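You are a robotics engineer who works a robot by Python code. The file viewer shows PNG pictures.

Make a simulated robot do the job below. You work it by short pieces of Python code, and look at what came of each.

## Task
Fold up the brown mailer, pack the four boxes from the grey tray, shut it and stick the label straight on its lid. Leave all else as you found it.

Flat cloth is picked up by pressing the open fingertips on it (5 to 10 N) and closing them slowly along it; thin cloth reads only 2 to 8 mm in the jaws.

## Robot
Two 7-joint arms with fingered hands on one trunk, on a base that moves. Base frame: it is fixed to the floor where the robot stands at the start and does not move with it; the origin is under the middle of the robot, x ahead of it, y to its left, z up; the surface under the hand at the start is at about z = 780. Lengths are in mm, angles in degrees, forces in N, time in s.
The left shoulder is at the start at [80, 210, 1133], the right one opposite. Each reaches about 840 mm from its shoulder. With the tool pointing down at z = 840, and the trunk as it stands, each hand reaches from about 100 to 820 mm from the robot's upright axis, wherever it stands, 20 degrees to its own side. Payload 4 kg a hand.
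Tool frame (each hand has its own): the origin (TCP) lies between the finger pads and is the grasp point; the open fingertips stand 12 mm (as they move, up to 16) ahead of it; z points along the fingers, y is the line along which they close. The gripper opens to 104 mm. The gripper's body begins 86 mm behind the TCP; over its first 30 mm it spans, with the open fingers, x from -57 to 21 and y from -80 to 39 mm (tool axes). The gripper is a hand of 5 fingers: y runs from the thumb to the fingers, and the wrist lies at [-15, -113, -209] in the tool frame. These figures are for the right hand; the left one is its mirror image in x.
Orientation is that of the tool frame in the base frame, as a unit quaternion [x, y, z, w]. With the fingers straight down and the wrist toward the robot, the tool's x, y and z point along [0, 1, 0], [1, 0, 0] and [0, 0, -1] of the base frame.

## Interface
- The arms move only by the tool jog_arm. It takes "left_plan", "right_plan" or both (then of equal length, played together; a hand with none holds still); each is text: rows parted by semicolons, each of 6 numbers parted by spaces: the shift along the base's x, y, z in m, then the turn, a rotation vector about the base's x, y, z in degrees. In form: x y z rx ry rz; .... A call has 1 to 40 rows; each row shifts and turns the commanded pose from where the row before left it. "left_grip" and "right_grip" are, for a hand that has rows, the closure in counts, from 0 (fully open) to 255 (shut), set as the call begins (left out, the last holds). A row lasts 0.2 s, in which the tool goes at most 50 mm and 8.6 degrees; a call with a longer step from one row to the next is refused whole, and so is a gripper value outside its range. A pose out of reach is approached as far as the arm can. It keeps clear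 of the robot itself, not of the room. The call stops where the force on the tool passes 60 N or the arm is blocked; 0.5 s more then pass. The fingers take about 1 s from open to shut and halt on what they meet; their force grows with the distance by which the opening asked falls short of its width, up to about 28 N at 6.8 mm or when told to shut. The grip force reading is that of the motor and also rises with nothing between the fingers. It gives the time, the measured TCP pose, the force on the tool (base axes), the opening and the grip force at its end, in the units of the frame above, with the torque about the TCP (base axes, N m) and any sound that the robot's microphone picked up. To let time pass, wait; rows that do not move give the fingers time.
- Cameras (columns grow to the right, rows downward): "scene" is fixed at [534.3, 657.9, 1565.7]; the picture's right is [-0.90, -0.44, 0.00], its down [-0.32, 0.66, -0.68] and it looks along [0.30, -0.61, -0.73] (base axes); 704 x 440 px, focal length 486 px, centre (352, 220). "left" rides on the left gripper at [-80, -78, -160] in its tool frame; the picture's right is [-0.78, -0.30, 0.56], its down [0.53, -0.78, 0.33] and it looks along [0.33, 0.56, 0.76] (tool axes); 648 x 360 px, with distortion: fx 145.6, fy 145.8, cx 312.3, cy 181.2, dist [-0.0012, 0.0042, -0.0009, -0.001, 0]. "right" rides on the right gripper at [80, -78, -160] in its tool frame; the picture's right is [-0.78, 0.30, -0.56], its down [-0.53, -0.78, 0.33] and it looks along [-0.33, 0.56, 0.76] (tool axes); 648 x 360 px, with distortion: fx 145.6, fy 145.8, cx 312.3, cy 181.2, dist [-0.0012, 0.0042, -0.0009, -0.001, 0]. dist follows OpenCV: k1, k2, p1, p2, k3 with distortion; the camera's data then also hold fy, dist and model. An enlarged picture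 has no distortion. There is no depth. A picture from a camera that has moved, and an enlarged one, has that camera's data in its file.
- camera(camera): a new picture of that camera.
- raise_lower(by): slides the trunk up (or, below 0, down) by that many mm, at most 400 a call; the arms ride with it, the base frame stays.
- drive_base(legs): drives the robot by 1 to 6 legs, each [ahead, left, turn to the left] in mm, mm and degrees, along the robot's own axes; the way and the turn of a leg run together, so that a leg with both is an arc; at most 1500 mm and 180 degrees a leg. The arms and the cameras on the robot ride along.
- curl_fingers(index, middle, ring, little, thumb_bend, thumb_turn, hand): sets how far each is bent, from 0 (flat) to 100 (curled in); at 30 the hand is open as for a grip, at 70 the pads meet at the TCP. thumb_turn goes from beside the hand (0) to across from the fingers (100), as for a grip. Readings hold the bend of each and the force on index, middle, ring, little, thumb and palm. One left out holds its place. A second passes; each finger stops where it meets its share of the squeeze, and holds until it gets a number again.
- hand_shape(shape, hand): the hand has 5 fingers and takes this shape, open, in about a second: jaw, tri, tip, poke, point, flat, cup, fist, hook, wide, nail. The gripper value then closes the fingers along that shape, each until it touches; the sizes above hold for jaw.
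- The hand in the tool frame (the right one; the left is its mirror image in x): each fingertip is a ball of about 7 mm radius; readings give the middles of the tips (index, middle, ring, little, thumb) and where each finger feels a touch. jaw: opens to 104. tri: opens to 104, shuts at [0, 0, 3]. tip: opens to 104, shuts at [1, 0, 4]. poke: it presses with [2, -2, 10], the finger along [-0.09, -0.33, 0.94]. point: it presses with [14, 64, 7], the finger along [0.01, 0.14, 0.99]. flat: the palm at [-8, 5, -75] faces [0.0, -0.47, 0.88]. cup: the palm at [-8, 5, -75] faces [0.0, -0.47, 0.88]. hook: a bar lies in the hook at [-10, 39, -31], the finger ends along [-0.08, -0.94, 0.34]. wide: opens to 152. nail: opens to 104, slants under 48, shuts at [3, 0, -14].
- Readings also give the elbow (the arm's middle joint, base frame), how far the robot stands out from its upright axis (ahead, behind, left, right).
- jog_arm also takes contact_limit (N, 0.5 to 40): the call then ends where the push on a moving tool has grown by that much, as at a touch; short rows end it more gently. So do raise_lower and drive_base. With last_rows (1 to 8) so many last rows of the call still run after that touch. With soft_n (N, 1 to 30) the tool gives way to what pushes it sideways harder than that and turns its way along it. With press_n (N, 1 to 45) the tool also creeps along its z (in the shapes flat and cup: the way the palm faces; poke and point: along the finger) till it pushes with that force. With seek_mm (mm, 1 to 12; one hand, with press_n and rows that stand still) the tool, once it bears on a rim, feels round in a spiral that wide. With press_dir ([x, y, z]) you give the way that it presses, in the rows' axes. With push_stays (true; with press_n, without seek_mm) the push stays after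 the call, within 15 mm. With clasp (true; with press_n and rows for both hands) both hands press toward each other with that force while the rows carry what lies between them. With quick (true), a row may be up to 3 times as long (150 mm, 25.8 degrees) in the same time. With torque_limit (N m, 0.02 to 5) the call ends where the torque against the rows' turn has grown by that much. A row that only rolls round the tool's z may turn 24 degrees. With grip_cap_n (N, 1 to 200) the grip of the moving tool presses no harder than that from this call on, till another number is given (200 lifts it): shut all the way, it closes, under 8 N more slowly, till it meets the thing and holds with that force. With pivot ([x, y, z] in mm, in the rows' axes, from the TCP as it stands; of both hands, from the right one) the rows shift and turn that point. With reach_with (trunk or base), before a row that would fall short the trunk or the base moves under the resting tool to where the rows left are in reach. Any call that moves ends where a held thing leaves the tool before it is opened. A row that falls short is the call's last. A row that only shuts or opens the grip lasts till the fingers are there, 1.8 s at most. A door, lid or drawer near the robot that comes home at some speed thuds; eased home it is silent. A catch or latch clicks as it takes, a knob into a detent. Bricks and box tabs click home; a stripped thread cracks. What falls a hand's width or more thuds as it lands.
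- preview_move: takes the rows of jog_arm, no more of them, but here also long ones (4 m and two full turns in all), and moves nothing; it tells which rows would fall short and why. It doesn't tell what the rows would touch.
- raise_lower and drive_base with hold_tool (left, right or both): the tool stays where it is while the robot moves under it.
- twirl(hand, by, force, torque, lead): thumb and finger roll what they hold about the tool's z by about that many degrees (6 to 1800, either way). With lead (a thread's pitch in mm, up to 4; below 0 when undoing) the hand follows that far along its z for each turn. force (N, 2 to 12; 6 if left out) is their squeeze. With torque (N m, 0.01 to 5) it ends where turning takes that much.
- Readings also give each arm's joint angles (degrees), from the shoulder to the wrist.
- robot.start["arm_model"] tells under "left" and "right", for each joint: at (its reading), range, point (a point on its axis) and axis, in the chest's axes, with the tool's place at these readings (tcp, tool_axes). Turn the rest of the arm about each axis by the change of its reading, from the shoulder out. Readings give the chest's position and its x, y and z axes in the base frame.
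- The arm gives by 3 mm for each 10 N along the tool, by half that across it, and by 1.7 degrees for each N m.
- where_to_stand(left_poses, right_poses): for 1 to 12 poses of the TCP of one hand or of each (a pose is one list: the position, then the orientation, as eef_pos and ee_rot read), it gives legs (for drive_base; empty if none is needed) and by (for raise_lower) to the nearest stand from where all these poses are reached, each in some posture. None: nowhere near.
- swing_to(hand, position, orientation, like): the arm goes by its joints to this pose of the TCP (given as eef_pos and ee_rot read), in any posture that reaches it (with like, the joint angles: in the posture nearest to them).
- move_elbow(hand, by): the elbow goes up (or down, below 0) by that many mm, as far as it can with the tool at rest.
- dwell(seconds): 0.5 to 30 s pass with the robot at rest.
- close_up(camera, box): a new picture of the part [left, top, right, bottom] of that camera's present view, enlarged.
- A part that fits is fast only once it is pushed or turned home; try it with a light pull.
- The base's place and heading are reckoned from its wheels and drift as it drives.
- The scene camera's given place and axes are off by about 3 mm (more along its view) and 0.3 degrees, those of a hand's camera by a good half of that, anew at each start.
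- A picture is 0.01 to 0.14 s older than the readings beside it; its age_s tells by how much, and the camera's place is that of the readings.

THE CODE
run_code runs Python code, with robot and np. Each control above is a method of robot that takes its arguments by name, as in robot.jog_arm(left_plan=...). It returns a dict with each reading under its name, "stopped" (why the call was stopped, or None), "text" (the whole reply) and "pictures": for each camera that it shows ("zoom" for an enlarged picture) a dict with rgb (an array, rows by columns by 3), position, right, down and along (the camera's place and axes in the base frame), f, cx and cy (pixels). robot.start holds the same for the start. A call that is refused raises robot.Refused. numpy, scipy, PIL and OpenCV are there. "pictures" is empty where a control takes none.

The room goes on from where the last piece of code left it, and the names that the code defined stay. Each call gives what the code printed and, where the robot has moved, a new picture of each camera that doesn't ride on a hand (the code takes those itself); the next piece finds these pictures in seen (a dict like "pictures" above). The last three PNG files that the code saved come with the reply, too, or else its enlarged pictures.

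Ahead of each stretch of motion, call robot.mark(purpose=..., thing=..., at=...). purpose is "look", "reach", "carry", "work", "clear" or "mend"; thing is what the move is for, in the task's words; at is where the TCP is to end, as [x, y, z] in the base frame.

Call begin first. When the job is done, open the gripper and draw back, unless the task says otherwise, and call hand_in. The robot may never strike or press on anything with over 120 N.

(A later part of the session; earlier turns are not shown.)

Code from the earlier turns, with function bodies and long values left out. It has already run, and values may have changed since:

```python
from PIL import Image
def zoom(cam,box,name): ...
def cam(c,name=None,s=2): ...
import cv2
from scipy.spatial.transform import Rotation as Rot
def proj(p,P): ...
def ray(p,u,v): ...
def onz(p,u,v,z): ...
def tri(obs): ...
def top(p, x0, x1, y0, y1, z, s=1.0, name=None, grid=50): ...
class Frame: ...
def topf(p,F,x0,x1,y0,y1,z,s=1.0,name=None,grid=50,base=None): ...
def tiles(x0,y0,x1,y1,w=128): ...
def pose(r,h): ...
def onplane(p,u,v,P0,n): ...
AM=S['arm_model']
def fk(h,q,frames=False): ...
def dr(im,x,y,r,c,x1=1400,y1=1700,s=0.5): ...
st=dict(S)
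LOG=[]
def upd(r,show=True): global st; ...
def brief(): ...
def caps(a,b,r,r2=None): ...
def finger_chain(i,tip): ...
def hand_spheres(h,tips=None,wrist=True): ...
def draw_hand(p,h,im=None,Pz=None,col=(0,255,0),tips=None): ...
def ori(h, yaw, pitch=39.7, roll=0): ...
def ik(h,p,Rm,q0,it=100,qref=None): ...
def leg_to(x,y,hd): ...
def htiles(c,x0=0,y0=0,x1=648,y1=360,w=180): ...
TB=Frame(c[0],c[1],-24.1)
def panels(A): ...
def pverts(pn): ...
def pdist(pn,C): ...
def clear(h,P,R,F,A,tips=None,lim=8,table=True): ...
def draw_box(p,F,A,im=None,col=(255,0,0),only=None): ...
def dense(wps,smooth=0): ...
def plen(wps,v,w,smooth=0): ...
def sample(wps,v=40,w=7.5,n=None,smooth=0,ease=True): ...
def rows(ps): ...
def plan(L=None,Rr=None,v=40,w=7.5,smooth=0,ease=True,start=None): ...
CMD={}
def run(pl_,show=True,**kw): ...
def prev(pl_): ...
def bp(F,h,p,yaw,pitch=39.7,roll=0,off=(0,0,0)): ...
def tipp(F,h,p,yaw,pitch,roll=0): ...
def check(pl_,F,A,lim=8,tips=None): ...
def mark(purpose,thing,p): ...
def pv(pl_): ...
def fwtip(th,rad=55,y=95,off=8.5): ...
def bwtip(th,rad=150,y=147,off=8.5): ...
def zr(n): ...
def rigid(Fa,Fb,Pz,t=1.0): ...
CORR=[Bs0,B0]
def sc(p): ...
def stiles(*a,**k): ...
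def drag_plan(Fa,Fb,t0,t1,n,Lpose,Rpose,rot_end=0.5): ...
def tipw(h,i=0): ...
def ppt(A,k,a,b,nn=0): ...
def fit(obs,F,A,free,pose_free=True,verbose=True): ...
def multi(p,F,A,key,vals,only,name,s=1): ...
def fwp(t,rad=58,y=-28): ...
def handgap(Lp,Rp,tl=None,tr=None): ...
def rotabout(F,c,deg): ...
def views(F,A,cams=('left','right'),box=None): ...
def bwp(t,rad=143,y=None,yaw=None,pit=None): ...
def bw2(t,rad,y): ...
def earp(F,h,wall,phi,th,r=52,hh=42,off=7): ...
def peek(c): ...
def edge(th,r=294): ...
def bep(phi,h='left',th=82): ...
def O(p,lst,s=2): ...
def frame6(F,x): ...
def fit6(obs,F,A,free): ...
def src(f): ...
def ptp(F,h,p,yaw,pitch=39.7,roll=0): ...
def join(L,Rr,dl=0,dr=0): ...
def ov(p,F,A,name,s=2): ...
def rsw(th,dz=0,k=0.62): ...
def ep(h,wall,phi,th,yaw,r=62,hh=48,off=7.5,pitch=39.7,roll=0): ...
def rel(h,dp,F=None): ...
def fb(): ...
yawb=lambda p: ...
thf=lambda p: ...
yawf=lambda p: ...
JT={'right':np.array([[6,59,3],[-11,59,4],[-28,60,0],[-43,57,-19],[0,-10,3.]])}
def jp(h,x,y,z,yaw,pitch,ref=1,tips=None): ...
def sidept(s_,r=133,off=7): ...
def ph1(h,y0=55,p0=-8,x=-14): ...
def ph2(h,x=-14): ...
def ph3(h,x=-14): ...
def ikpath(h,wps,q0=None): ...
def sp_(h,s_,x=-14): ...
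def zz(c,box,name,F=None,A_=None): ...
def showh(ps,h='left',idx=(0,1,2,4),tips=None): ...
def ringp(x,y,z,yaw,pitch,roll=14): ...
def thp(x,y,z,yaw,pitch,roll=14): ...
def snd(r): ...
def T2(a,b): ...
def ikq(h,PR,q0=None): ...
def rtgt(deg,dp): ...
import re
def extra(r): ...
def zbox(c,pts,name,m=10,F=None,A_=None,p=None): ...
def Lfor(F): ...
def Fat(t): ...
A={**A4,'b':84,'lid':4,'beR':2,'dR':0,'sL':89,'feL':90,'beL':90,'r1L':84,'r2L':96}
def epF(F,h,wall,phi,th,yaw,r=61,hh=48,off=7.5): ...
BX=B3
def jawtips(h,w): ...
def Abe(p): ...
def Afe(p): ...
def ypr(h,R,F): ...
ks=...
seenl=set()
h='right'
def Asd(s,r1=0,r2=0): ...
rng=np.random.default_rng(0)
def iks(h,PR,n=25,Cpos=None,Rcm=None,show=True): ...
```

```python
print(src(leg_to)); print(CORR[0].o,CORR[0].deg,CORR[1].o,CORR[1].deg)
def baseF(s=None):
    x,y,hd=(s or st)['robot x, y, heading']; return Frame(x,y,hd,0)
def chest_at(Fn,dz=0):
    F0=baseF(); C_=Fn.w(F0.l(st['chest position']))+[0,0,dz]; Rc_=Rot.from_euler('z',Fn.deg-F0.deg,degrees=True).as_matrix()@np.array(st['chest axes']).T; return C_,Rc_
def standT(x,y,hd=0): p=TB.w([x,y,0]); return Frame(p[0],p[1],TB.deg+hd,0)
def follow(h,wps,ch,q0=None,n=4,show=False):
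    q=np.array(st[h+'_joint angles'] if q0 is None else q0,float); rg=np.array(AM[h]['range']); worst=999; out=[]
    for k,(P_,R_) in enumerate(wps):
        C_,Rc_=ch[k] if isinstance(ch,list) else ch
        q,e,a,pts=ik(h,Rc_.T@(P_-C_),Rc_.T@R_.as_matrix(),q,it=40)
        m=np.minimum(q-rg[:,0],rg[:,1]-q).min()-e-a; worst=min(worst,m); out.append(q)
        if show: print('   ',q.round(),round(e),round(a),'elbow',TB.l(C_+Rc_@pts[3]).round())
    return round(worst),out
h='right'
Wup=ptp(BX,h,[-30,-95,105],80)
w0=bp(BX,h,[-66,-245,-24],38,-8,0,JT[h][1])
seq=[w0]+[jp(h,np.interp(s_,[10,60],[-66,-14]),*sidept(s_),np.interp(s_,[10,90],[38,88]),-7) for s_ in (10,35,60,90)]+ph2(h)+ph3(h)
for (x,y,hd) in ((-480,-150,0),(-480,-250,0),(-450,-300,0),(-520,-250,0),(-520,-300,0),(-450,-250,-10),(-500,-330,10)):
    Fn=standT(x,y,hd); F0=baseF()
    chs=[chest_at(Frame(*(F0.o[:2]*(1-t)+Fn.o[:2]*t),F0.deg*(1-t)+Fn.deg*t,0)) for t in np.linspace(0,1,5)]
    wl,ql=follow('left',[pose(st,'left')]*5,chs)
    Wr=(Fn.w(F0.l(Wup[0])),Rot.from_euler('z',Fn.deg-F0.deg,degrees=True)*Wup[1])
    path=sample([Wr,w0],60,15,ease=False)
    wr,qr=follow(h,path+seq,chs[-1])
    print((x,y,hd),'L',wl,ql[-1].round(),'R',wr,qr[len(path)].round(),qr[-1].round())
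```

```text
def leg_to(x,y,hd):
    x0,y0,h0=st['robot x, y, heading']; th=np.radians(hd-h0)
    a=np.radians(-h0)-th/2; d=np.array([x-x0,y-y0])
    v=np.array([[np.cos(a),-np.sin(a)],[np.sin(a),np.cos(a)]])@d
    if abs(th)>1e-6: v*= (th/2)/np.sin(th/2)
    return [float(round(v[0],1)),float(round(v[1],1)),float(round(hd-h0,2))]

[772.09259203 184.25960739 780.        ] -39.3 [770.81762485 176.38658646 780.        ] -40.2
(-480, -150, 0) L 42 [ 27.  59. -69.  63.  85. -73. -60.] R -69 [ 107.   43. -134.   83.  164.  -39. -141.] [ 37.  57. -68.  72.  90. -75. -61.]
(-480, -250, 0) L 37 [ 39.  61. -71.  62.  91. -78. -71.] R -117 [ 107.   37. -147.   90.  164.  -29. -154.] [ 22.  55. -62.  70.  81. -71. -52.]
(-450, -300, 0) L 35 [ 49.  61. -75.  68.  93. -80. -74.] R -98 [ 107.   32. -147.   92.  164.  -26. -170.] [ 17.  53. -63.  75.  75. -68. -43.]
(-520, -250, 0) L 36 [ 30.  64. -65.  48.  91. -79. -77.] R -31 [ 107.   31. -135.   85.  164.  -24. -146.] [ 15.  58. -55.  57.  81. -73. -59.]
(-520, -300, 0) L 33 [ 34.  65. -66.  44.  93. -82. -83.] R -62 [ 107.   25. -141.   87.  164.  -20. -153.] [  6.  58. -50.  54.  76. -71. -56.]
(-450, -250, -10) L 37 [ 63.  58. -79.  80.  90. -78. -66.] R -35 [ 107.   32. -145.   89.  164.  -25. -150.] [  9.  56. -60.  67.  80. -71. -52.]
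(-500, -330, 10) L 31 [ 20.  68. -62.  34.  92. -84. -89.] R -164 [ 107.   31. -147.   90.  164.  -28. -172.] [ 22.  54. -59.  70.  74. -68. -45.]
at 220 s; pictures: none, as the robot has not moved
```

```python
def uniq(out,tol=25):
    u=[]
    for o in out:
        if all(np.abs(o[1]-x[1]).max()>tol for x in u): u.append(o)
    return u
for (x,y,hd) in ((-379,-72,0),(-480,-250,0),(-520,-150,-15),(-480,-150,-30)):
    C_,Rc_=chest_at(standT(x,y,hd))
    for yaw in (38,55):
        w0=bp(BX,h,[-66,-245,-24],yaw,-8,0,JT[h][1]); print((x,y,hd),yaw)
        for o in uniq(iks(h,w0,40,C_,Rc_,show=False))[:5]: print('    ',o)
```

```text
(-379, -72, 0) 38
     (36, array([-22., -30.,  58.,  80., -62.,  76.,  66.]), array([-453., -325.,  101.]))
     (30, array([ -11.,  -22.,   59.,   80.,  106.,  -85., -110.]), array([-422., -287.,   81.]))
(-379, -72, 0) 55
     (28, array([-56., -38.,  72.,  67., -50.,  83.,  62.]), array([-421., -430.,  124.]))
     (23, array([ -52.,  -28.,   85.,   67.,  114.,  -92., -113.]), array([-403., -384.,   92.]))
     (2, array([ 105.,   61., -137.,   67.,   -3.,   71.,   37.]), array([-384., -538.,  223.]))
     (0, array([ 43.,  66., 147.,  67., 102., 115.,   2.]), array([ -84., -464.,  251.]))
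(-480, -250, 0) 38
     (45, array([ 29., -21.,  -5.,  90., -84.,  56.,  68.]), array([-511., -401.,   82.]))
     (45, array([  22.,  -21.,   -1.,   90.,   98.,  -54., -112.]), array([-516., -413.,   82.]))
     (42, array([-19., -24.,  21.,  90., -61.,  39.,  61.]), array([-532., -497.,   88.]))
     (33, array([-54., -33.,  34.,  90., -20.,  27.,  35.]), array([-511., -596.,  111.]))
     (12, array([ -95.,  -51.,   32.,   90., -119.,  -39.,  159.]), array([-390., -704.,  180.]))
(-480, -250, 0) 55
     (48, array([-49., -18.,  56.,  80., -70.,  60.,  71.]), array([-479., -526.,   73.]))
     (46, array([ -25.,  -10.,   43.,   80.,   98.,  -69., -106.]), array([-468., -476.,   63.]))
     (44, array([-18.,  -9.,  39.,  80., -84.,  71.,  74.]), array([-465., -468.,   62.]))
     (38, array([ 22.,  -7.,   6.,  80., -91.,  77.,  74.]), array([-451., -437.,   60.]))
     (37, array([  33.,   -7.,   -3.,   80.,   87.,  -78., -106.]), array([-448., -430.,   60.]))
(-520, -150, -15) 38
     (55, array([  44.,    3.,  -31.,   72.,   94.,  -60., -105.]), array([-507., -377.,   55.]))
     (53, array([  12.,    2.,    3.,   72.,   92.,  -62., -105.]), array([-503., -369.,   55.]))
     (53, array([ 14.,   2.,   1.,  72., -88.,  62.,  75.]), array([-503., -370.,   55.]))
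     (52, array([ -14.,    3.,   30.,   72.,   90.,  -63., -105.]), array([-499., -363.,   55.]))
     (52, array([-14.,   3.,  30.,  72., -90.,  63.,  75.]), array([-499., -363.,   55.]))
(-520, -150, -15) 55
     (49, array([ 58.,  31., -76.,  55., -51.,  63.,  67.]), array([-471., -523.,   96.]))
     (44, array([ 48.,  23., -49.,  55., -71.,  71.,  72.]), array([-464., -472.,   73.]))
     (39, array([  36.,   19.,  -27.,   55.,   98.,  -76., -107.]), array([-452., -442.,   66.]))
     (36, array([ 27.,  18., -14.,  55., -88.,  79.,  73.]), array([-445., -427.,   64.]))
     (33, array([  19.,   18.,   -1.,   55.,   87.,  -82., -107.]), array([-437., -414.,   64.]))
(-480, -150, -30) 38
     (61, array([ 43.,   9., -53.,  69., -78.,  54.,  74.]), array([-521., -408.,   57.]))
     (59, array([  35.,    7.,  -43.,   69.,  100.,  -56., -106.]), array([-517., -400.,   56.]))
     (53, array([ -17.,    6.,   17.,   69.,   90.,  -62., -105.]), array([-502., -369.,   55.]))
     (53, array([-19.,   6.,  20.,  69., -90.,  62.,  75.]), array([-501., -367.,   55.]))
     (50, array([ -41.,    8.,   46.,   69.,   86.,  -65., -105.]), array([-492., -352.,   56.]))
(-480, -150, -30) 55
     (48, array([ 37.,  33., -73.,  50., -48.,  62.,  65.]), array([-469., -526.,  102.]))
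     (44, array([ 26.,  25., -43.,  50., -71.,  71.,  71.]), array([-463., -474.,   77.]))
     (39, array([  15.,   22.,  -22.,   50.,   98.,  -76., -108.]), array([-453., -445.,   71.]))
     (37, array([ 10.,  22., -13.,  50., -87.,  78.,  72.]), array([-447., -434.,   69.]))
     (33, array([  -1.,   21.,    6.,   50.,   85.,  -82., -108.]), array([-435., -413.,   69.]))
at 220 s; pictures: none, as the robot has not moved
```

```python
def pvw(h,wps,v=45,w=8,smooth=1,start=None):
    p=plan(**{('L' if h=='left' else 'Rr'):wps},v=v,w=w,smooth=smooth,start=start); print(len(p[h]),pv(p)); return p
for yaw in (40,55):
    w0=bp(BX,h,[-66,-245,-24],yaw,-8,0,JT[h][1])
    W=[ptp(BX,h,[-35,-66,70],90),ptp(BX,h,[-30,-95,105],85),bp(BX,h,[-60,-170,110],70,10,0,JT[h][1]),bp(BX,h,[-105,-250,30],yaw,-8,0,JT[h][1]),bp(BX,h,[-100,-260,-24],yaw,-8,0,JT[h][1]),w0]
    pvw(h,W)
```

```text
14 right hand would fall short: row 8, 9, 10, 11 (row 8: joint 1, 6 at its end (1 is at the shoulder); short by 17.0 mm and 5.0 degrees; another posture of the arm reaches t
13 right hand would fall short: row 8, 9, 10 (row 8: joint 1, 6 at its end (1 is at the shoulder); short by 25.0 mm and 5.0 degrees; another posture of the arm reaches the l
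at 220 s; pictures: scene
```

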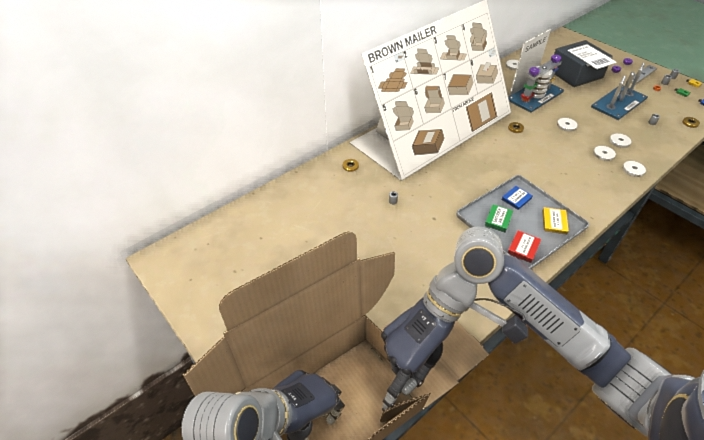

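```python
pl=cam('left'); pr=cam('right')
F0=Frame(TB.o[0],TB.o[1],TB.deg,0)
for p,nm in((pl,'fl.png'),(pr,'fr.png')):
    im=topf(p,F0,-1400,200,-1400,600,0,s=0.45,grid=200)
    Fn=standT(-510,-160,-12)
    for F_,c in((baseF(),(0,255,0)),(Fn,(255,255,0))):
        pts=F0.l(F_.w(np.array([[300,280,0],[300,-280,0],[-280,-280,0],[-280,280,0]])))
        cv2.polylines(im,[np.int32(np.c_[(600-pts[:,1])*.45,(200-pts[:,0])*.45])],True,c,1)
    Image.fromarray(im).save(nm)
```

```text
at 220 s; pictures: right.png, fl.png, fr.png
```

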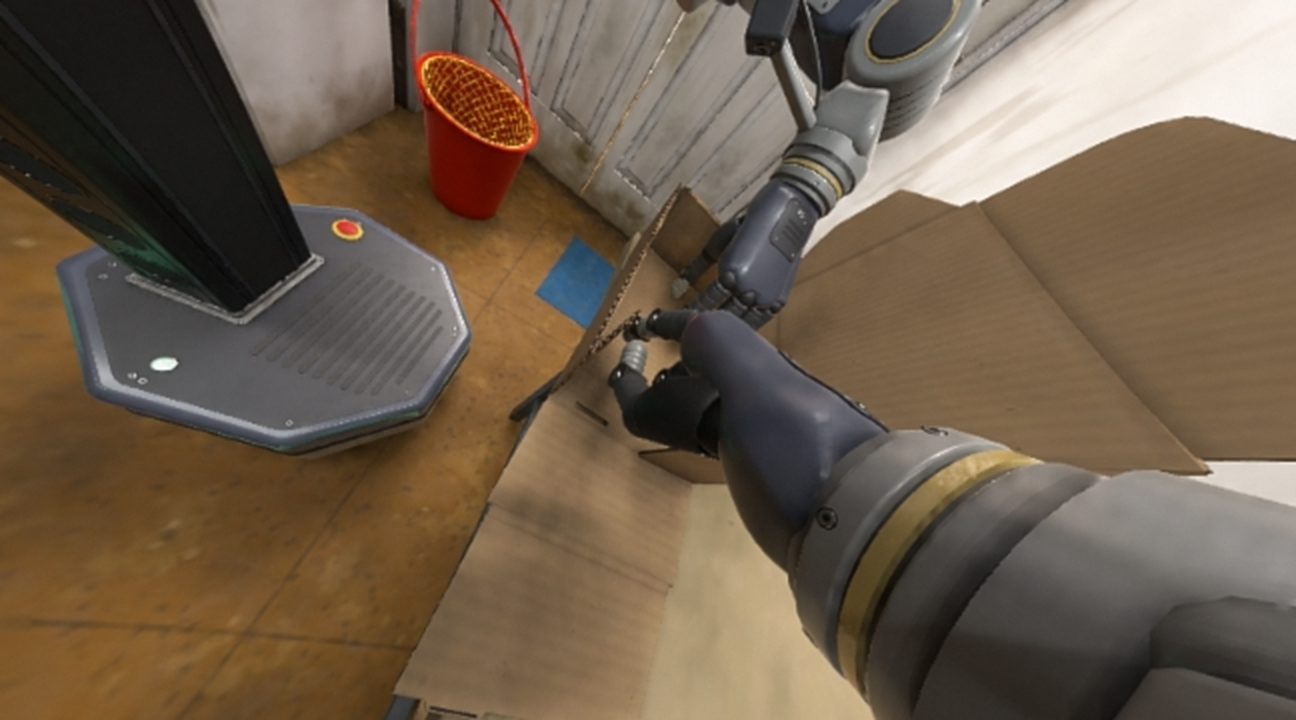

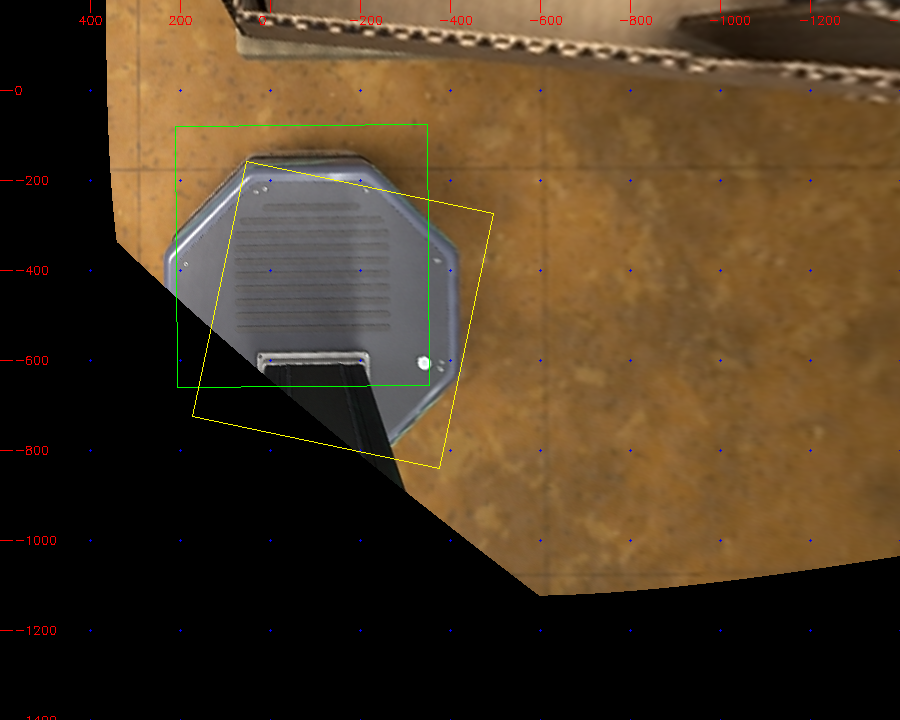

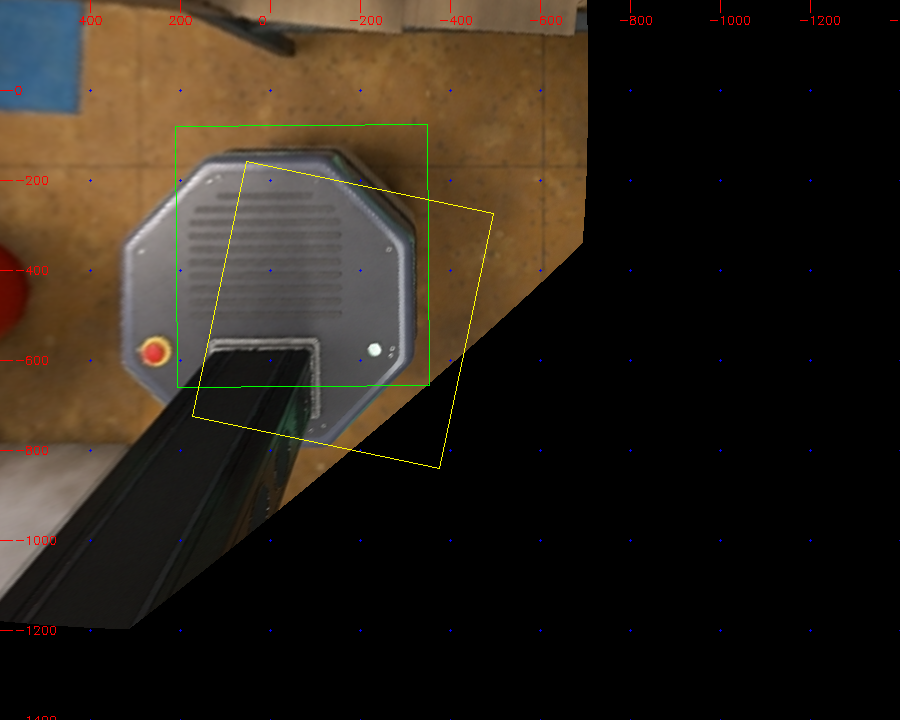

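```python
Fn=standT(-490,-190,-14); C_,Rc_=chest_at(Fn); F0=baseF()
chs=[chest_at(Frame(*(F0.o[:2]*(1-t)+Fn.o[:2]*t),F0.deg*(1-t)+Fn.deg*t,0)) for t in np.linspace(0,1,5)]
print(follow('left',[pose(st,'left')]*5,chs,show=True)[0])
for yaw in (38,48):
    w0=bp(BX,h,[-66,-245,-24],yaw,-8,0,JT[h][1])
    for o in uniq(iks(h,w0,50,C_,Rc_,show=False),15)[:12]:
        q=o[1].copy()
        if q[5]>0: q[4]+=180*(1 if q[4]<0 else -1); q[5]*=-1; q[6]-=180
        print('   ',yaw,q,o[2])
Wup=ptp(BX,h,[-30,-90,108],85)
Wr=(Fn.w(F0.l(Wup[0])),Rot.from_euler('z',Fn.deg-F0.deg,degrees=True)*Wup[1]); print(BX.l(Wr[0]+Wr[1].apply(JT[h][1])).round(),ypr(h,Wr[1],BX).round()); print(leg_to(*Fn.o[:2],Fn.deg))
```

```text
[ 28.  52. -77.  87.  73. -68. -37.] 0 0 elbow [-103.  268.  169.]
    [ 36.  53. -77.  85.  76. -69. -43.] 0 0 elbow [-127.  250.  173.]
    [ 44.  54. -77.  83.  80. -71. -49.] 0 0 elbow [-149.  229.  178.]
    [ 50.  56. -76.  79.  84. -73. -56.] 0 0 elbow [-170.  205.  183.]
    [ 56.  57. -75.  74.  87. -75. -62.] 0 0 elbow [-189.  177.  190.]
40
    38 [ -12.   -7.   20.   80.   98.  -55. -107.] [-518. -404.   60.]
    38 [ -22.   -8.   28.   80.   99.  -54. -107.] [-521. -411.   60.]
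    38 [   4.   -7.    7.   80.   95.  -57. -106.] [-514. -394.   60.]
    38 [  15.   -7.   -3.   80.   94.  -58. -106.] [-511. -387.   59.]
    38 [  25.   -7.  -12.   80.   92.  -59. -106.] [-508. -381.   60.]
    38 [ -47.  -11.   47.   80.  106.  -49. -108.] [-529. -439.   63.]
    38 [  31.   -7.  -16.   80.   91.  -60. -106.] [-506. -378.   60.]
    38 [  44.   -8.  -27.   80.   89.  -62. -106.] [-501. -369.   60.]
    38 [ -80.   23.  121.   80.   67.  -81. -110.] [-427. -292.   82.]
    38 [ -77.   25.  121.   80.   64.  -83. -111.] [-417. -286.   87.]
    38 [  81.   39. -126.   80. -175.  -28. -153.] [-497. -610.  131.]
    38 [  74.   46. -131.   80. -151.  -31. -169.] [-468. -638.  156.]
    48 [  52.    2.  -37.   73.   91.  -70. -105.] [-476. -413.   55.]
    48 [  46.    2.  -31.   73.   91.  -71. -105.] [-476. -411.   55.]
    48 [  27.    2.  -12.   73.   90.  -71. -105.] [-474. -409.   55.]
    48 [  27.    2.  -12.   73.   90.  -71. -105.] [-474. -408.   55.]
    48 [  -5.    2.   22.   73.   89.  -72. -105.] [-471. -404.   55.]
    48 [ -34.    2.   52.   73.   87.  -73. -105.] [-468. -398.   55.]
    48 [ -18.    2.   35.   73.   88.  -73. -105.] [-470. -402.   55.]
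    48 [  77.   38. -115.   73.  158.  -40. -129.] [-484. -603.  123.]
    48 [ -90.  -11.   91.   73.  105.  -61. -106.] [-496. -463.   61.]
    48 [ -90.  -15.   86.   73.  111.  -57. -108.] [-501. -484.   66.]
    48 [  61.   55. -133.   73. -149.  -42. -161.] [-411. -662.  196.]
[-146. -332.  104.] [71. 40. -0.]
[-96.8, -130.9, -14.4]
at 220 s; pictures: none, as the robot has not moved
```

```python
h='right'
W=[ptp(BX,h,[-38,-64,66],91),ptp(BX,h,[-25,-85,100],88),ptp(BX,h,[-15,-85,112],85)]
p=plan(Rr=W,v=30,smooth=1,start={h:CMD[h]})
mark('reach','brown mailer: right side wall',bp(BX,h,[-66,-245,-28],48,-8,0,JT[h][1])[0])
r=run(p,False); extra(r)
if not r['stopped']:
    r=upd(robot.curl_fingers(hand='right',index=30,middle=30,ring=30,little=30,thumb_bend=68,thumb_turn=100),False); extra(r)
    L0=pose(st,'left'); fb()
    r=upd(robot.drive_base(legs=[leg_to(*Fn.o[:2],Fn.deg)],hold_tool='left')); extra(r); fb()
    print(st['robot x, y, heading'],st['right_bend'],(pose(st,'left')[0]-L0[0]).round(1),(pose(st,'left')[1]*L0[1].inv()).as_rotvec(degrees=True).round(1))
V=views(BX,A)
```

```text
left F [-0.4  0.8 19.1] T [0.26 0.13 0.  ] tip [-11.4  14.8   9.2] tcp [-9.5 40.8 12.7]
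right F [ 0.4 -0.2  0.7] T [ 0.01 -0.03  0.03] tip [ -9.4 -89.7 109.7] tcp [  -8.  -146.8  112.4]
t 226.4 stopped: None
  left [706.1, 431.3, 794.2] F [0.0, -0.9, 19.0] T [0.18, 0.09, 0.0] w 37.3 ff [7.6, 0.0, 0.0, 0.0, 11.7, 0.1] q [56.0, 54.9, -71.2, 75.3, 83.6, -77.8, -62.3]
  right [365.1, 138.5, 893.8] F [0.0, 0.6, -0.3] T [-0.01, -0.04, 0.0] w 52.5 ff [0.1, 0.1, 0.1, 0.0, 0.0, 0.1] q [57.4, 49.1, -55.4, 100.1, 80.4, -101.2, -49.8]
  !! left_touch: [[-9.2, 26.2, 12.1], -, -, -, [-3.1, -29.3, 11.7]]
left F [ 0.4 -0.8 19. ] T [0.11 0.17 0.  ] tip [-10.9  15.8   8.8] tcp [-10.   42.   12.7]
right F [-0.3  0.5 -0.3] T [ 0.01 -0.04  0.  ] tip [-149.7 -325.2  109.6] tcp [-162.6 -380.7  112.3]
[161.1, 560.5, -38.4] [31.0, 30.0, 30.0, 32.0, 69.0, 100.0] [0.1 1.3 0. ] [-0.1 -0.1 -0.4]
at 226 s; pictures: scene, left.png, right.png
```

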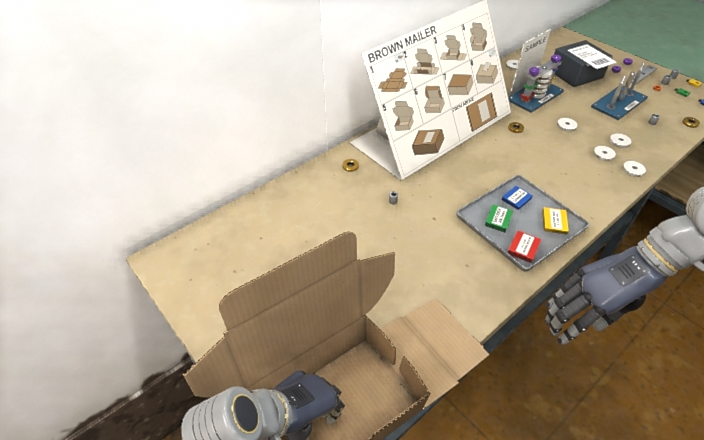

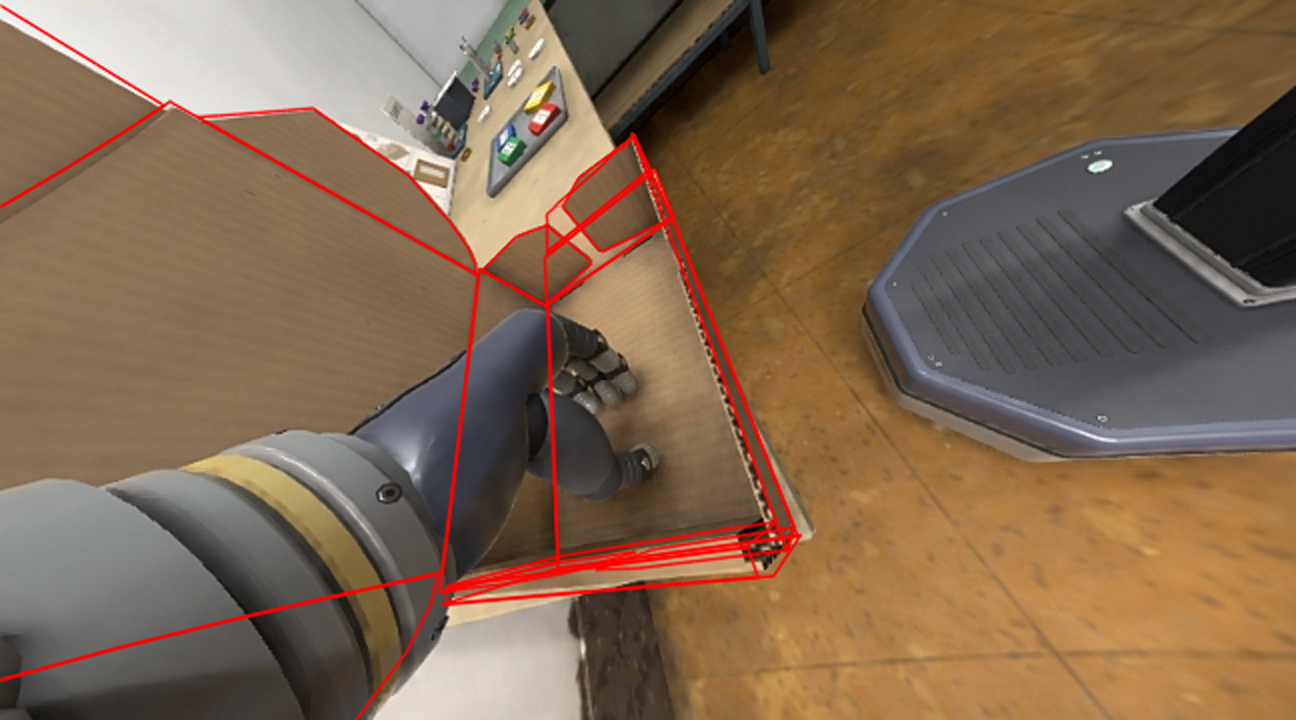

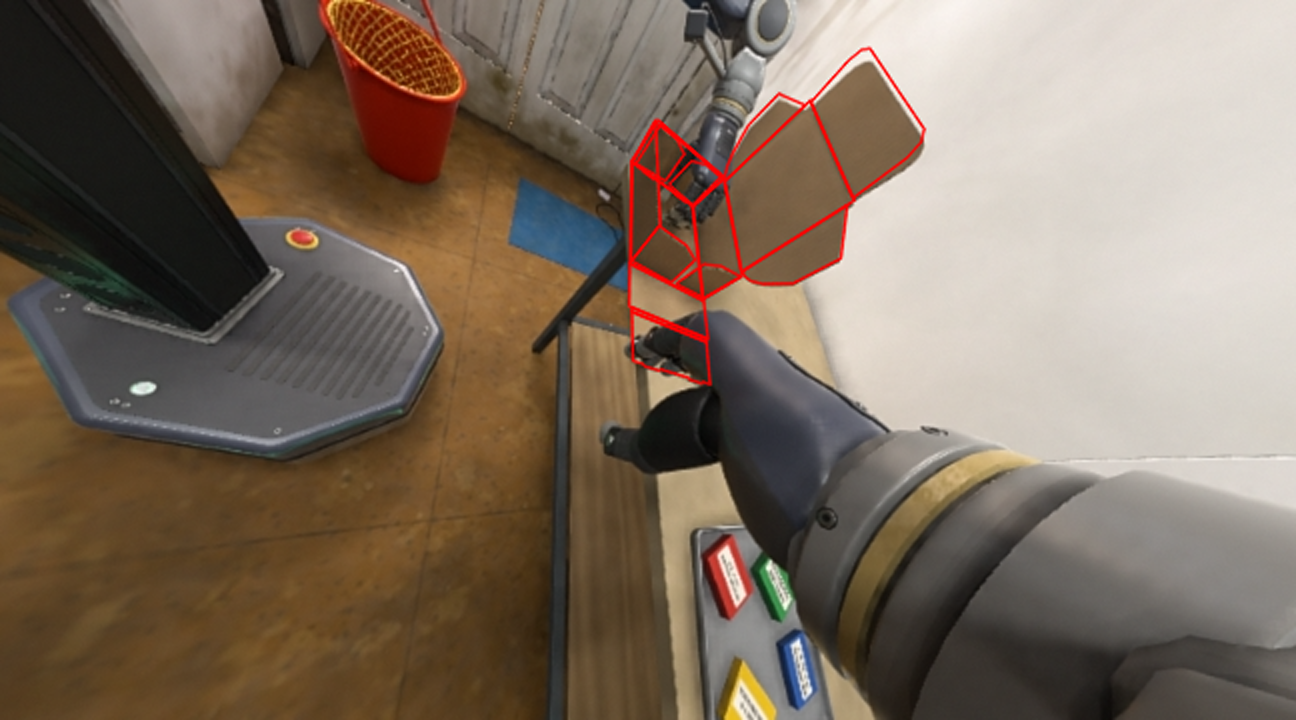

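```python
z1=zbox('right',[BX.w(p) for p in ([-90,-280,0],[85,-280,0],[-85,119,78],[85,119,78])],'z1.png',m=4)
z2=zz('left',[240,50,440,310],'z2.png')
z3=zoom('scene',[300,270,520,440],'z3.png'); Image.fromarray(cv2.resize(z3['rgb'],None,fx=2,fy=2,interpolation=cv2.INTER_CUBIC)).save('z3.png')
```

```text
at 226 s; pictures: z1.png, z2.png, z3.png
```

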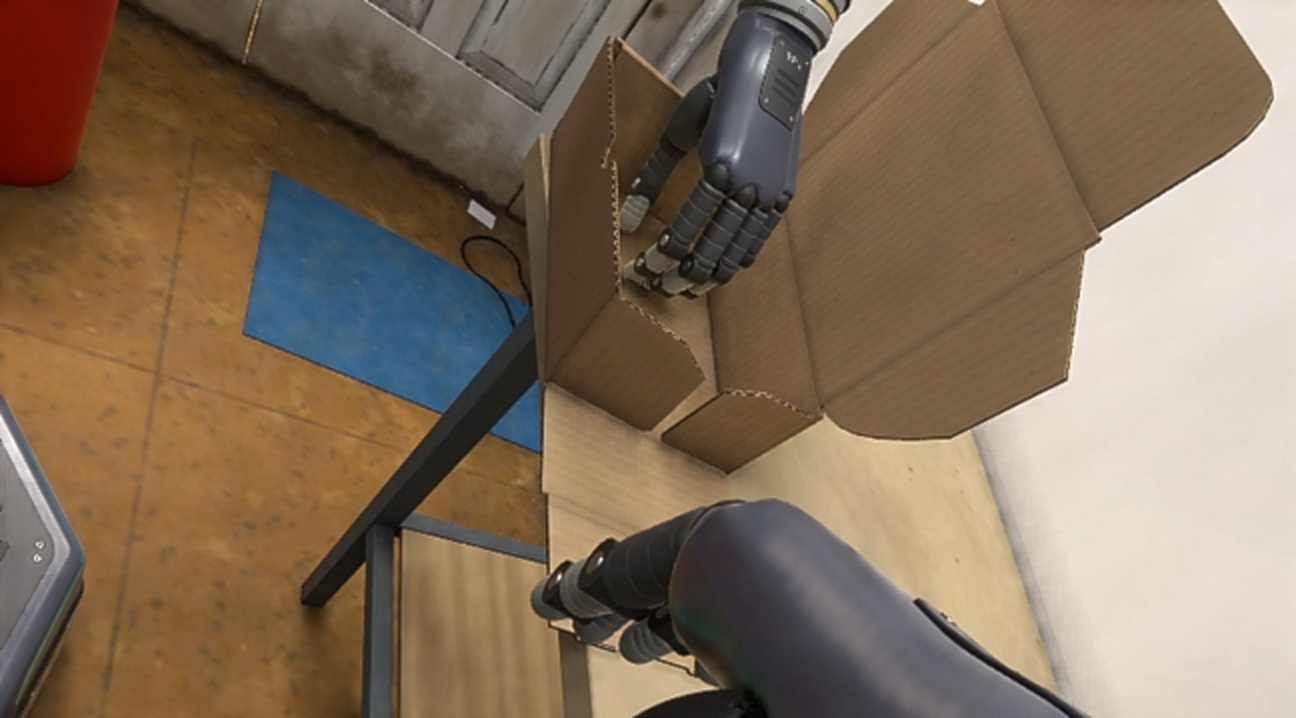

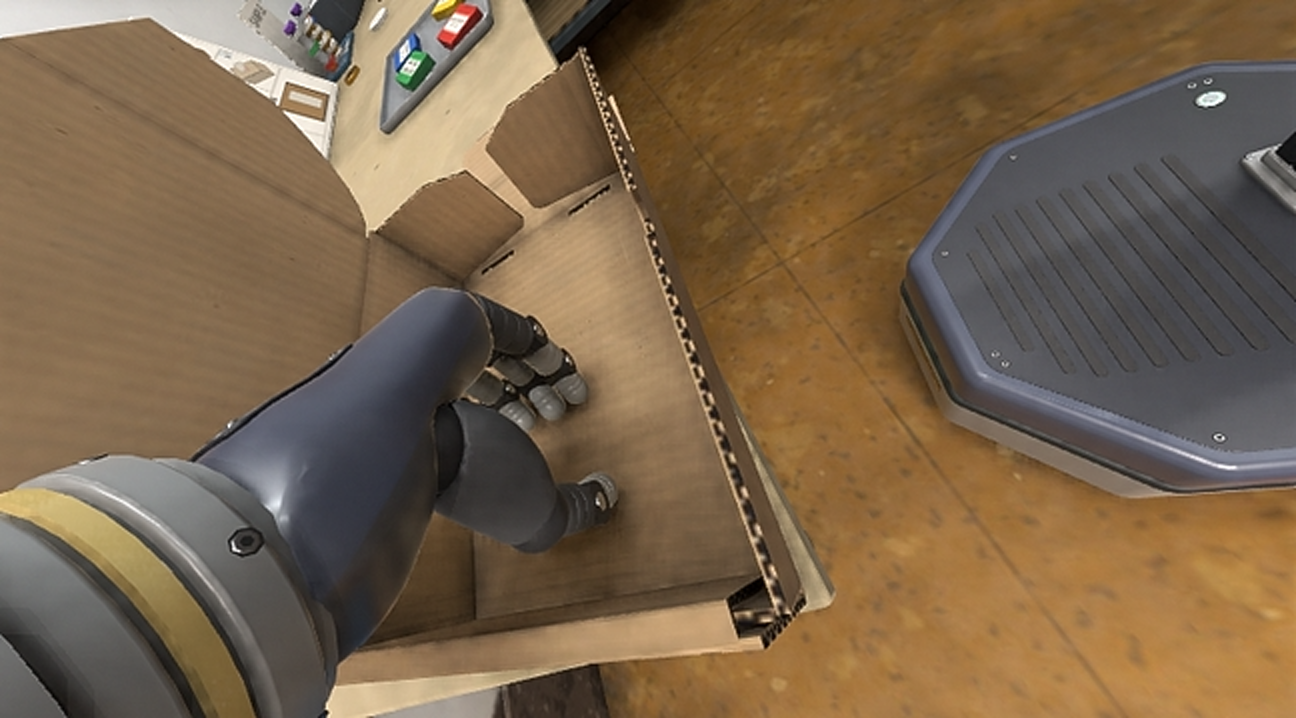

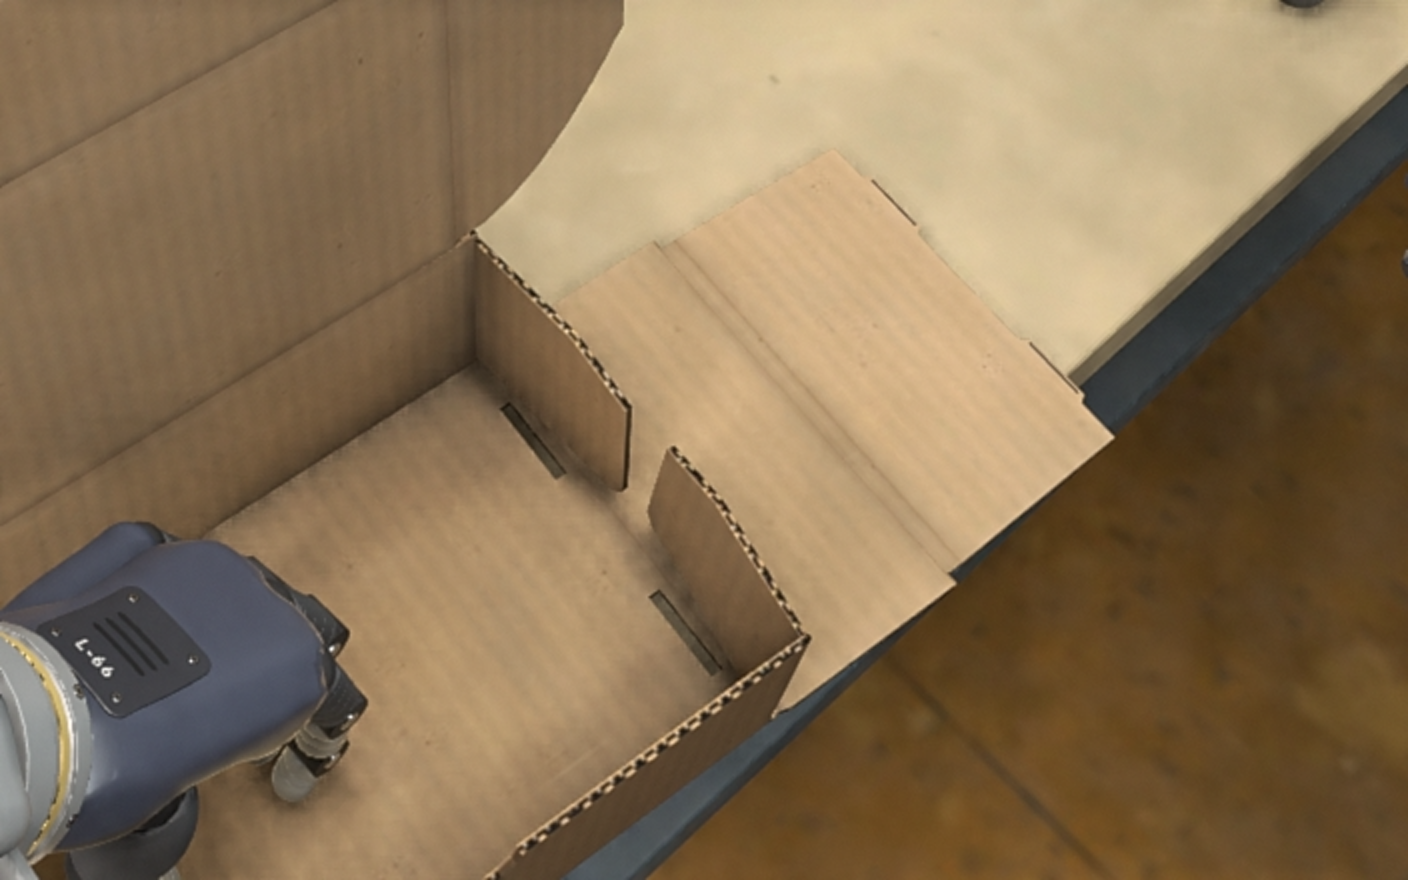

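```python
o=O(z1,[(542,492,'sR',75.3,-78),(545,381,'base',-76.7,-119),(619,296,'f',75.3,-115.5),(612,38,'f',75.3,115.5),(820,414,'b',75.3,-115.5),(727,473,'base',76.7,-117),(704,377,'feR',72,58),(650,430,'feR',70.5,4.5),(663,437,'beR',70.5,4.5),(720,393,'beR',72,58),(1100,238,'tuck',0,-107)])
o+=O(z2,[(582,49,'f',75.3,-115.5),(370,234,'b',75.3,-115.5),(486,146,'feR',72,58),(534,208,'feR',70.5,4.5),(466,171,'beR',72,58),(524,220,'beR',70.5,4.5),(781,616,'f',75.3,115.5)])
B4,A4=fit(o,BX,A,['f','b','feR','beR','lid'])
print(TB.l(B4.o),B4.deg-TB.deg)
print('table corner/edge', TB.l(onz(z1,542/2,135/2,780)), TB.l(onz(z1,588/2,650/2,780)), TB.l(onz(z1,591/2,715/2,780)), TB.l(onz(z2,832/2,598/2,780)), TB.l(onz(z2,556/2,62/2,780)))
o3=O(sc(z3),[(833,149,'inR',72.7,71),(1114,437,'inR',72.7,-71),(956,580,'sR',75.3,-78),(656,241,'sR',75.3,78),(474,232,'b',75.3,-115.5),(807,638,'f',75.3,-115.5)])
B4s,A4s=fit(o3,B4,A4,['f','b'])
```

```text
shift [ 0.9 -0.9 -0.3] {'f': np.float64(85.5), 'b': np.float64(87.8), 'feR': np.float64(82.3), 'beR': np.float64(83.3), 'lid': np.float64(-1.9)} res mm [ 0.8 -0.6  1.5  2.9  1.7 -3.7  0.3 -3.9  2.2  0.6  0.7  1.7  2.3  0.1
 -1.5  0.  -1.1  1.7  3.3 -1.1  3.  -1.9 -1.  -1.6  1.  -3.  -0.6  0.6
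  3.1 -0.5  0.8 -0.7  0.9  1.6  0.4  1.2]
[  71.02276591 -127.76593146    1.5       ] -5.7358985265319475
table corner/edge [-1.23153968 -5.75389858  0.        ] [  -2.94726288 -401.4053323     0.        ] [  -4.91903618 -436.45404263    0.        ] [-1.24373959 -0.61900016  0.        ] [  -1.56569578 -419.4033277     0.        ]
shift [ 0.6 -1.9 -0.1] {'f': np.float64(84.8), 'b': np.float64(86.8)} res mm [ 0.3 -0.7  0.1  0.3 -0.3  1.2 -1.  -0.1  0.3 -0.2  0.7 -0.6]
at 226 s; pictures: none, as the robot has not moved
```

```python
BX=B4; A.update(f=85.,b=87.,feR=82.,beR=83.,lid=0.); h='right'
JT['right']=np.array(st['right_fingertips']); print(JT['right'])
def mp(x,y,z,yaw,pitch=-8,roll=0): return bp(BX,h,[x,y,z],yaw,pitch,roll,JT[h][1])
Wa=[mp(-128,-290,20,55,8),mp(-98,-268,-33,48,-9),mp(-70,-246,-31,48,-9)]
ss=[0,12,25,40,55,68,80,90]
def lift(s_):
    y,z=sidept(s_,r=np.interp(s_,[0,40],[128,133]),off=np.interp(s_,[0,12,40,60],[20,17,10,7]))
    return mp(np.interp(s_,[0,12,25,40,68],[-68,-62,-52,-38,-14]),-y,z,np.interp(s_,[0,25,55,90],[48,52,72,88]),np.interp(s_,[0,90],[-9,-6]))
Wl=[lift(s_) for s_ in ss]
for w in Wa: print(clear(h,*w,BX,Asd(0),JT[h],lim=10))
for s_,w in zip(ss,Wl): print(s_,BX.l(w[0]+w[1].apply(JT[h][1])).round(),clear(h,*w,BX,Asd(s_),JT[h],lim=6),TB.l(w[0]+w[1].apply([80,-86,-171])).round())
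CMD['right']=pose(st,'right')
pa=plan(Rr=Wa,v=35,w=7.5,smooth=1); pb=plan(Rr=Wl,v=18,w=5,start={h:Wa[-1]})
print(len(pa[h]),len(pb[h]),pv({h:pa[h]+pb[h][1:]}))
check(pa,BX,Asd(0),lim=8,tips=JT[h])
```

```text
[[  6.4  56.7   2.7]
 [-11.2  58.5   3.9]
 [-26.1  60.8  -0.3]
 [-43.7  55.5 -18. ]
 [  0.2 -11.9   3.2]]
{}
{}
{'inR:m2': 5.5, 'inR:m1': 9.4, 'inR:m3': 9.8, 'inR:r1': 2.7, 'inR:r3': 7.6, 'inR:r2': -0.3, 'table:l3': 8.0, 'table:r3': 7.4}
0 [ -68. -247.  -19.] {'inR:m2': -3.7, 'inR:m3': -2.3, 'inR:l3': 2.3, 'inR:r1': 5.0, 'inR:r3': -4.4, 'inR:r2': -7.9, 'table:r3': 5.5} [-250. -452.  -11.]
12 [ -62. -249.   11.] {'inR:m2': -7.6, 'inR:m1': 4.7, 'inR:m3': -4.2, 'inR:r3': -3.3, 'inR:r2': -5.9} [-242. -462.   21.]
25 [ -52. -244.   44.] {'inR:m2': -8.7, 'inR:m1': 1.3, 'inR:m3': -5.3, 'inR:i3': -0.1, 'inR:i2': -0.4, 'inR:r3': -1.6, 'inR:r2': -3.2} [-228. -466.   56.]
40 [ -38. -227.   79.] {'inR:m2': -7.0, 'inR:m1': 5.1, 'inR:m3': -5.4, 'inR:i1': 5.2, 'inR:i3': -1.7, 'inR:i2': -1.7, 'inR:r3': -0.0, 'inR:r2': -0.5} [-191. -488.   92.]
55 [ -25. -202.  106.] {'inR:m2': -4.0, 'inR:m3': -3.5, 'inR:i3': -2.8, 'inR:i2': 1.9, 'inR:r3': 2.1, 'inR:r2': 1.8} [-149. -496.  121.]
68 [ -14. -175.  122.] {'inR:m2': -1.1, 'inR:m3': -1.0, 'inR:i3': -2.3, 'inR:i2': 5.9, 'inR:r3': 1.5, 'inR:r2': 4.6} [-116. -488.  139.]
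80 [ -14. -149.  131.] {'inR:m2': 2.2, 'inR:i3': -0.8, 'inR:r3': 1.3, 'inR:m3': -1.0} [ -95. -476.  150.]
90 [ -14. -126.  134.] {'inR:m2': 4.8, 'inR:i3': 0.5, 'inR:r3': 0.9, 'inR:m3': -1.0} [ -76. -463.  154.]
11 16 every row is in reach
right 10 {'inR:m2': 5.5, 'inR:r2': -0.3, 'inR:r1': 2.7, 'inR:r3': 7.6, 'table:l3': 8.0, 'table:r3': 7.4}
at 226 s; pictures: scene
```

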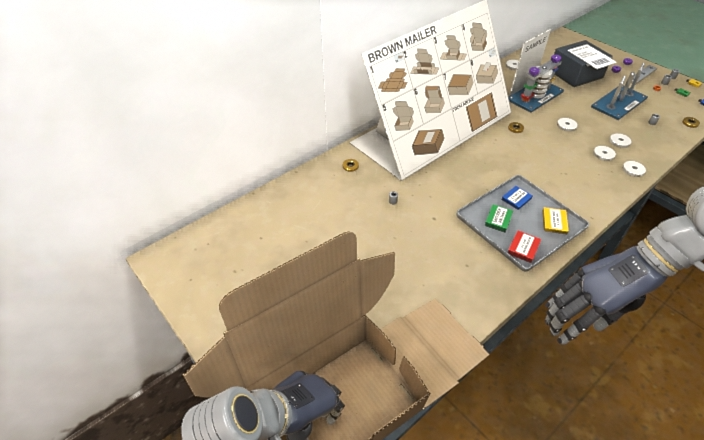

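```python
mark('reach','brown mailer: right side wall',Wa[-1][0])
r=run(pa); extra(r); fb()
V=views(BX,Asd(0),cams=('right',))
z2=zoom('scene',[400,290,580,420],'z3.png')
```

```text
right err [1.4 1.4 1.4] [ 0.1  0.1 -0. ]
t 229.6 stopped: None
  left [708.7, 431.3, 795.5] F [0.3, 0.1, 1.8] T [-0.06, 0.06, 0.01] w 37.6 ff [2.1, 0.0, 0.0, 0.0, 0.5, 0.0] q [55.8, 54.9, -70.9, 75.2, 83.7, -78.2, -62.3]
  right [469.8, 209.1, 710.5] F [0.3, 0.3, 0.5] T [0.03, -0.01, 0.0] w 52.5 ff [0.0, 0.0, 0.2, 0.0, 0.1, 0.0] q [77.3, 1.4, -62.6, 71.6, 92.8, -71.1, -107.4]
  !! left_touch: [[-10.2, 26.0, 12.1], -, -, -, -]
left F [0.2 0.2 1.8] T [-0.08  0.02  0.01] tip [-10.5  18.6  11.1] tcp [-8.9 44.2 14. ]
right F [0.1 0.4 0.5] T [0.03 0.01 0.  ] tip [ -83.9 -233.9  -30.2] tcp [-105.6 -267.4  -71. ]
at 230 s; pictures: scene, right.png, z3.png
```

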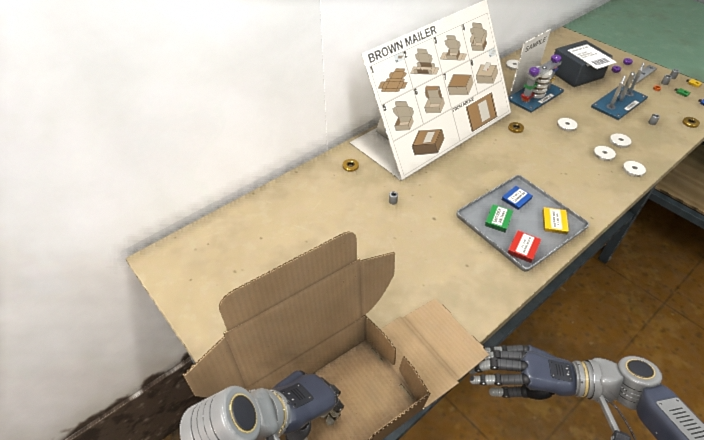

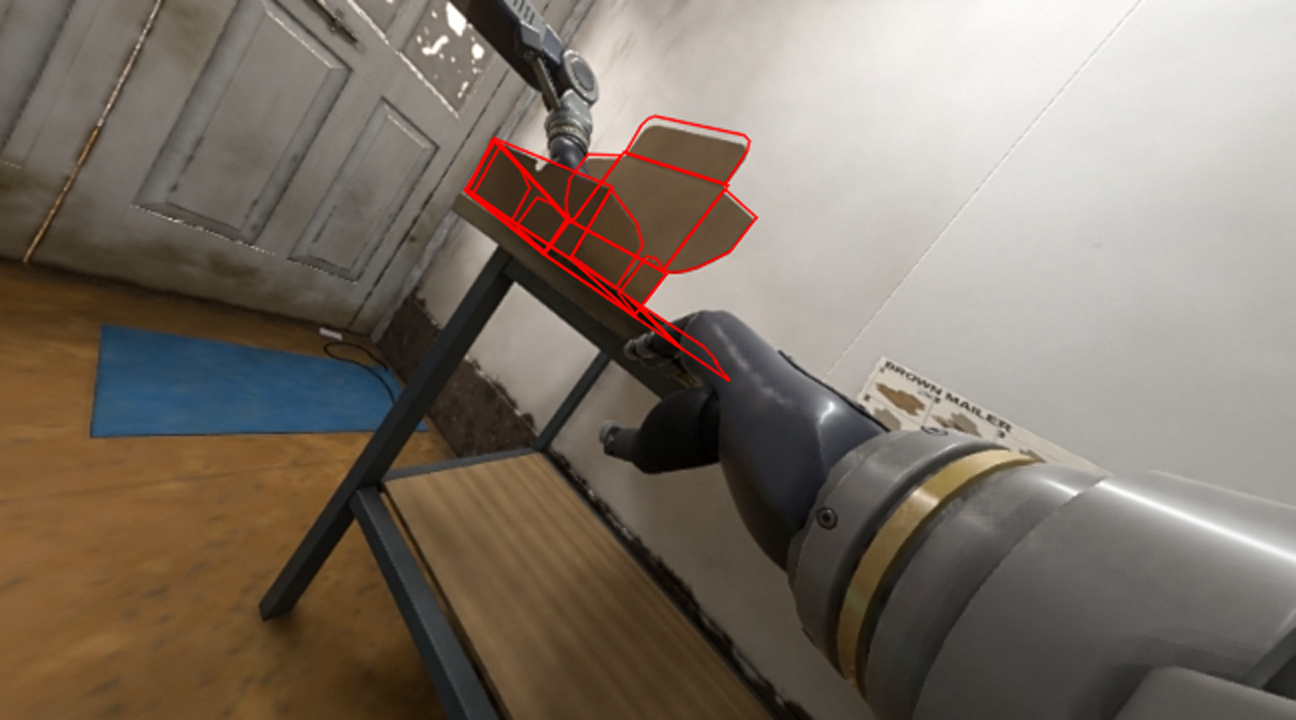

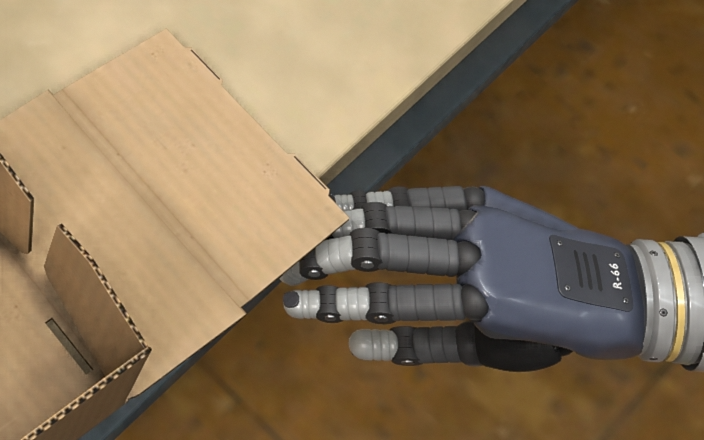

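```python
Lc=pose(st,'left'); Lp=(Lc[0]+[0,0,-10],Lc[1])
pl_=sample([Lc,Lp],6,5,ease=False)
pj=join(pl_,pb[h],0,2)
mark('work','brown mailer: right side wall',Wl[-1][0])
r=run(pj); extra(r); fb()
V=views(BX,Asd(90))
```

```text
left err [0.2 0.  9.8] [-0.1 -0.3  0.1]
right err [-0.1  0.7 -0.3] [ 0.3 -0.2 -0.1]
t 234.3 stopped: None
  left [708.9, 431.3, 795.3] F [-0.6, 2.0, 22.5] T [0.23, 0.06, -0.02] w 38.0 ff [8.5, 0.0, 0.0, 0.0, 13.8, 0.0] q [55.6, 54.9, -70.8, 74.9, 83.5, -78.1, -62.4]
  right [587.0, 255.7, 876.1] F [0.2, -0.5, 1.0] T [0.03, -0.02, -0.02] w 53.9 ff [0.0, 0.7, 0.0, 0.0, 0.0, 0.0] q [22.6, 51.9, -58.0, 51.6, 125.5, -76.7, -91.8]
  !! left_touch: [[-9.7, 27.4, 12.3], -, -, -, [-3.8, -29.4, 12.0]]
  !! right_touch: [-, [-5.9, 60.8, 11.6], -, -, -]
left F [-1.5  1.4 22.5] T [ 0.17  0.17 -0.02] tip [-10.2  18.7  10.9] tcp [-8.7 44.3 13.8]
right F [ 0.4 -0.3  1. ] T [ 0.04 -0.   -0.02] tip [ -31.1 -126.5  134.5] tcp [ -27.1 -168.7   94.6]
at 234 s; pictures: scene, left.png, right.png
```

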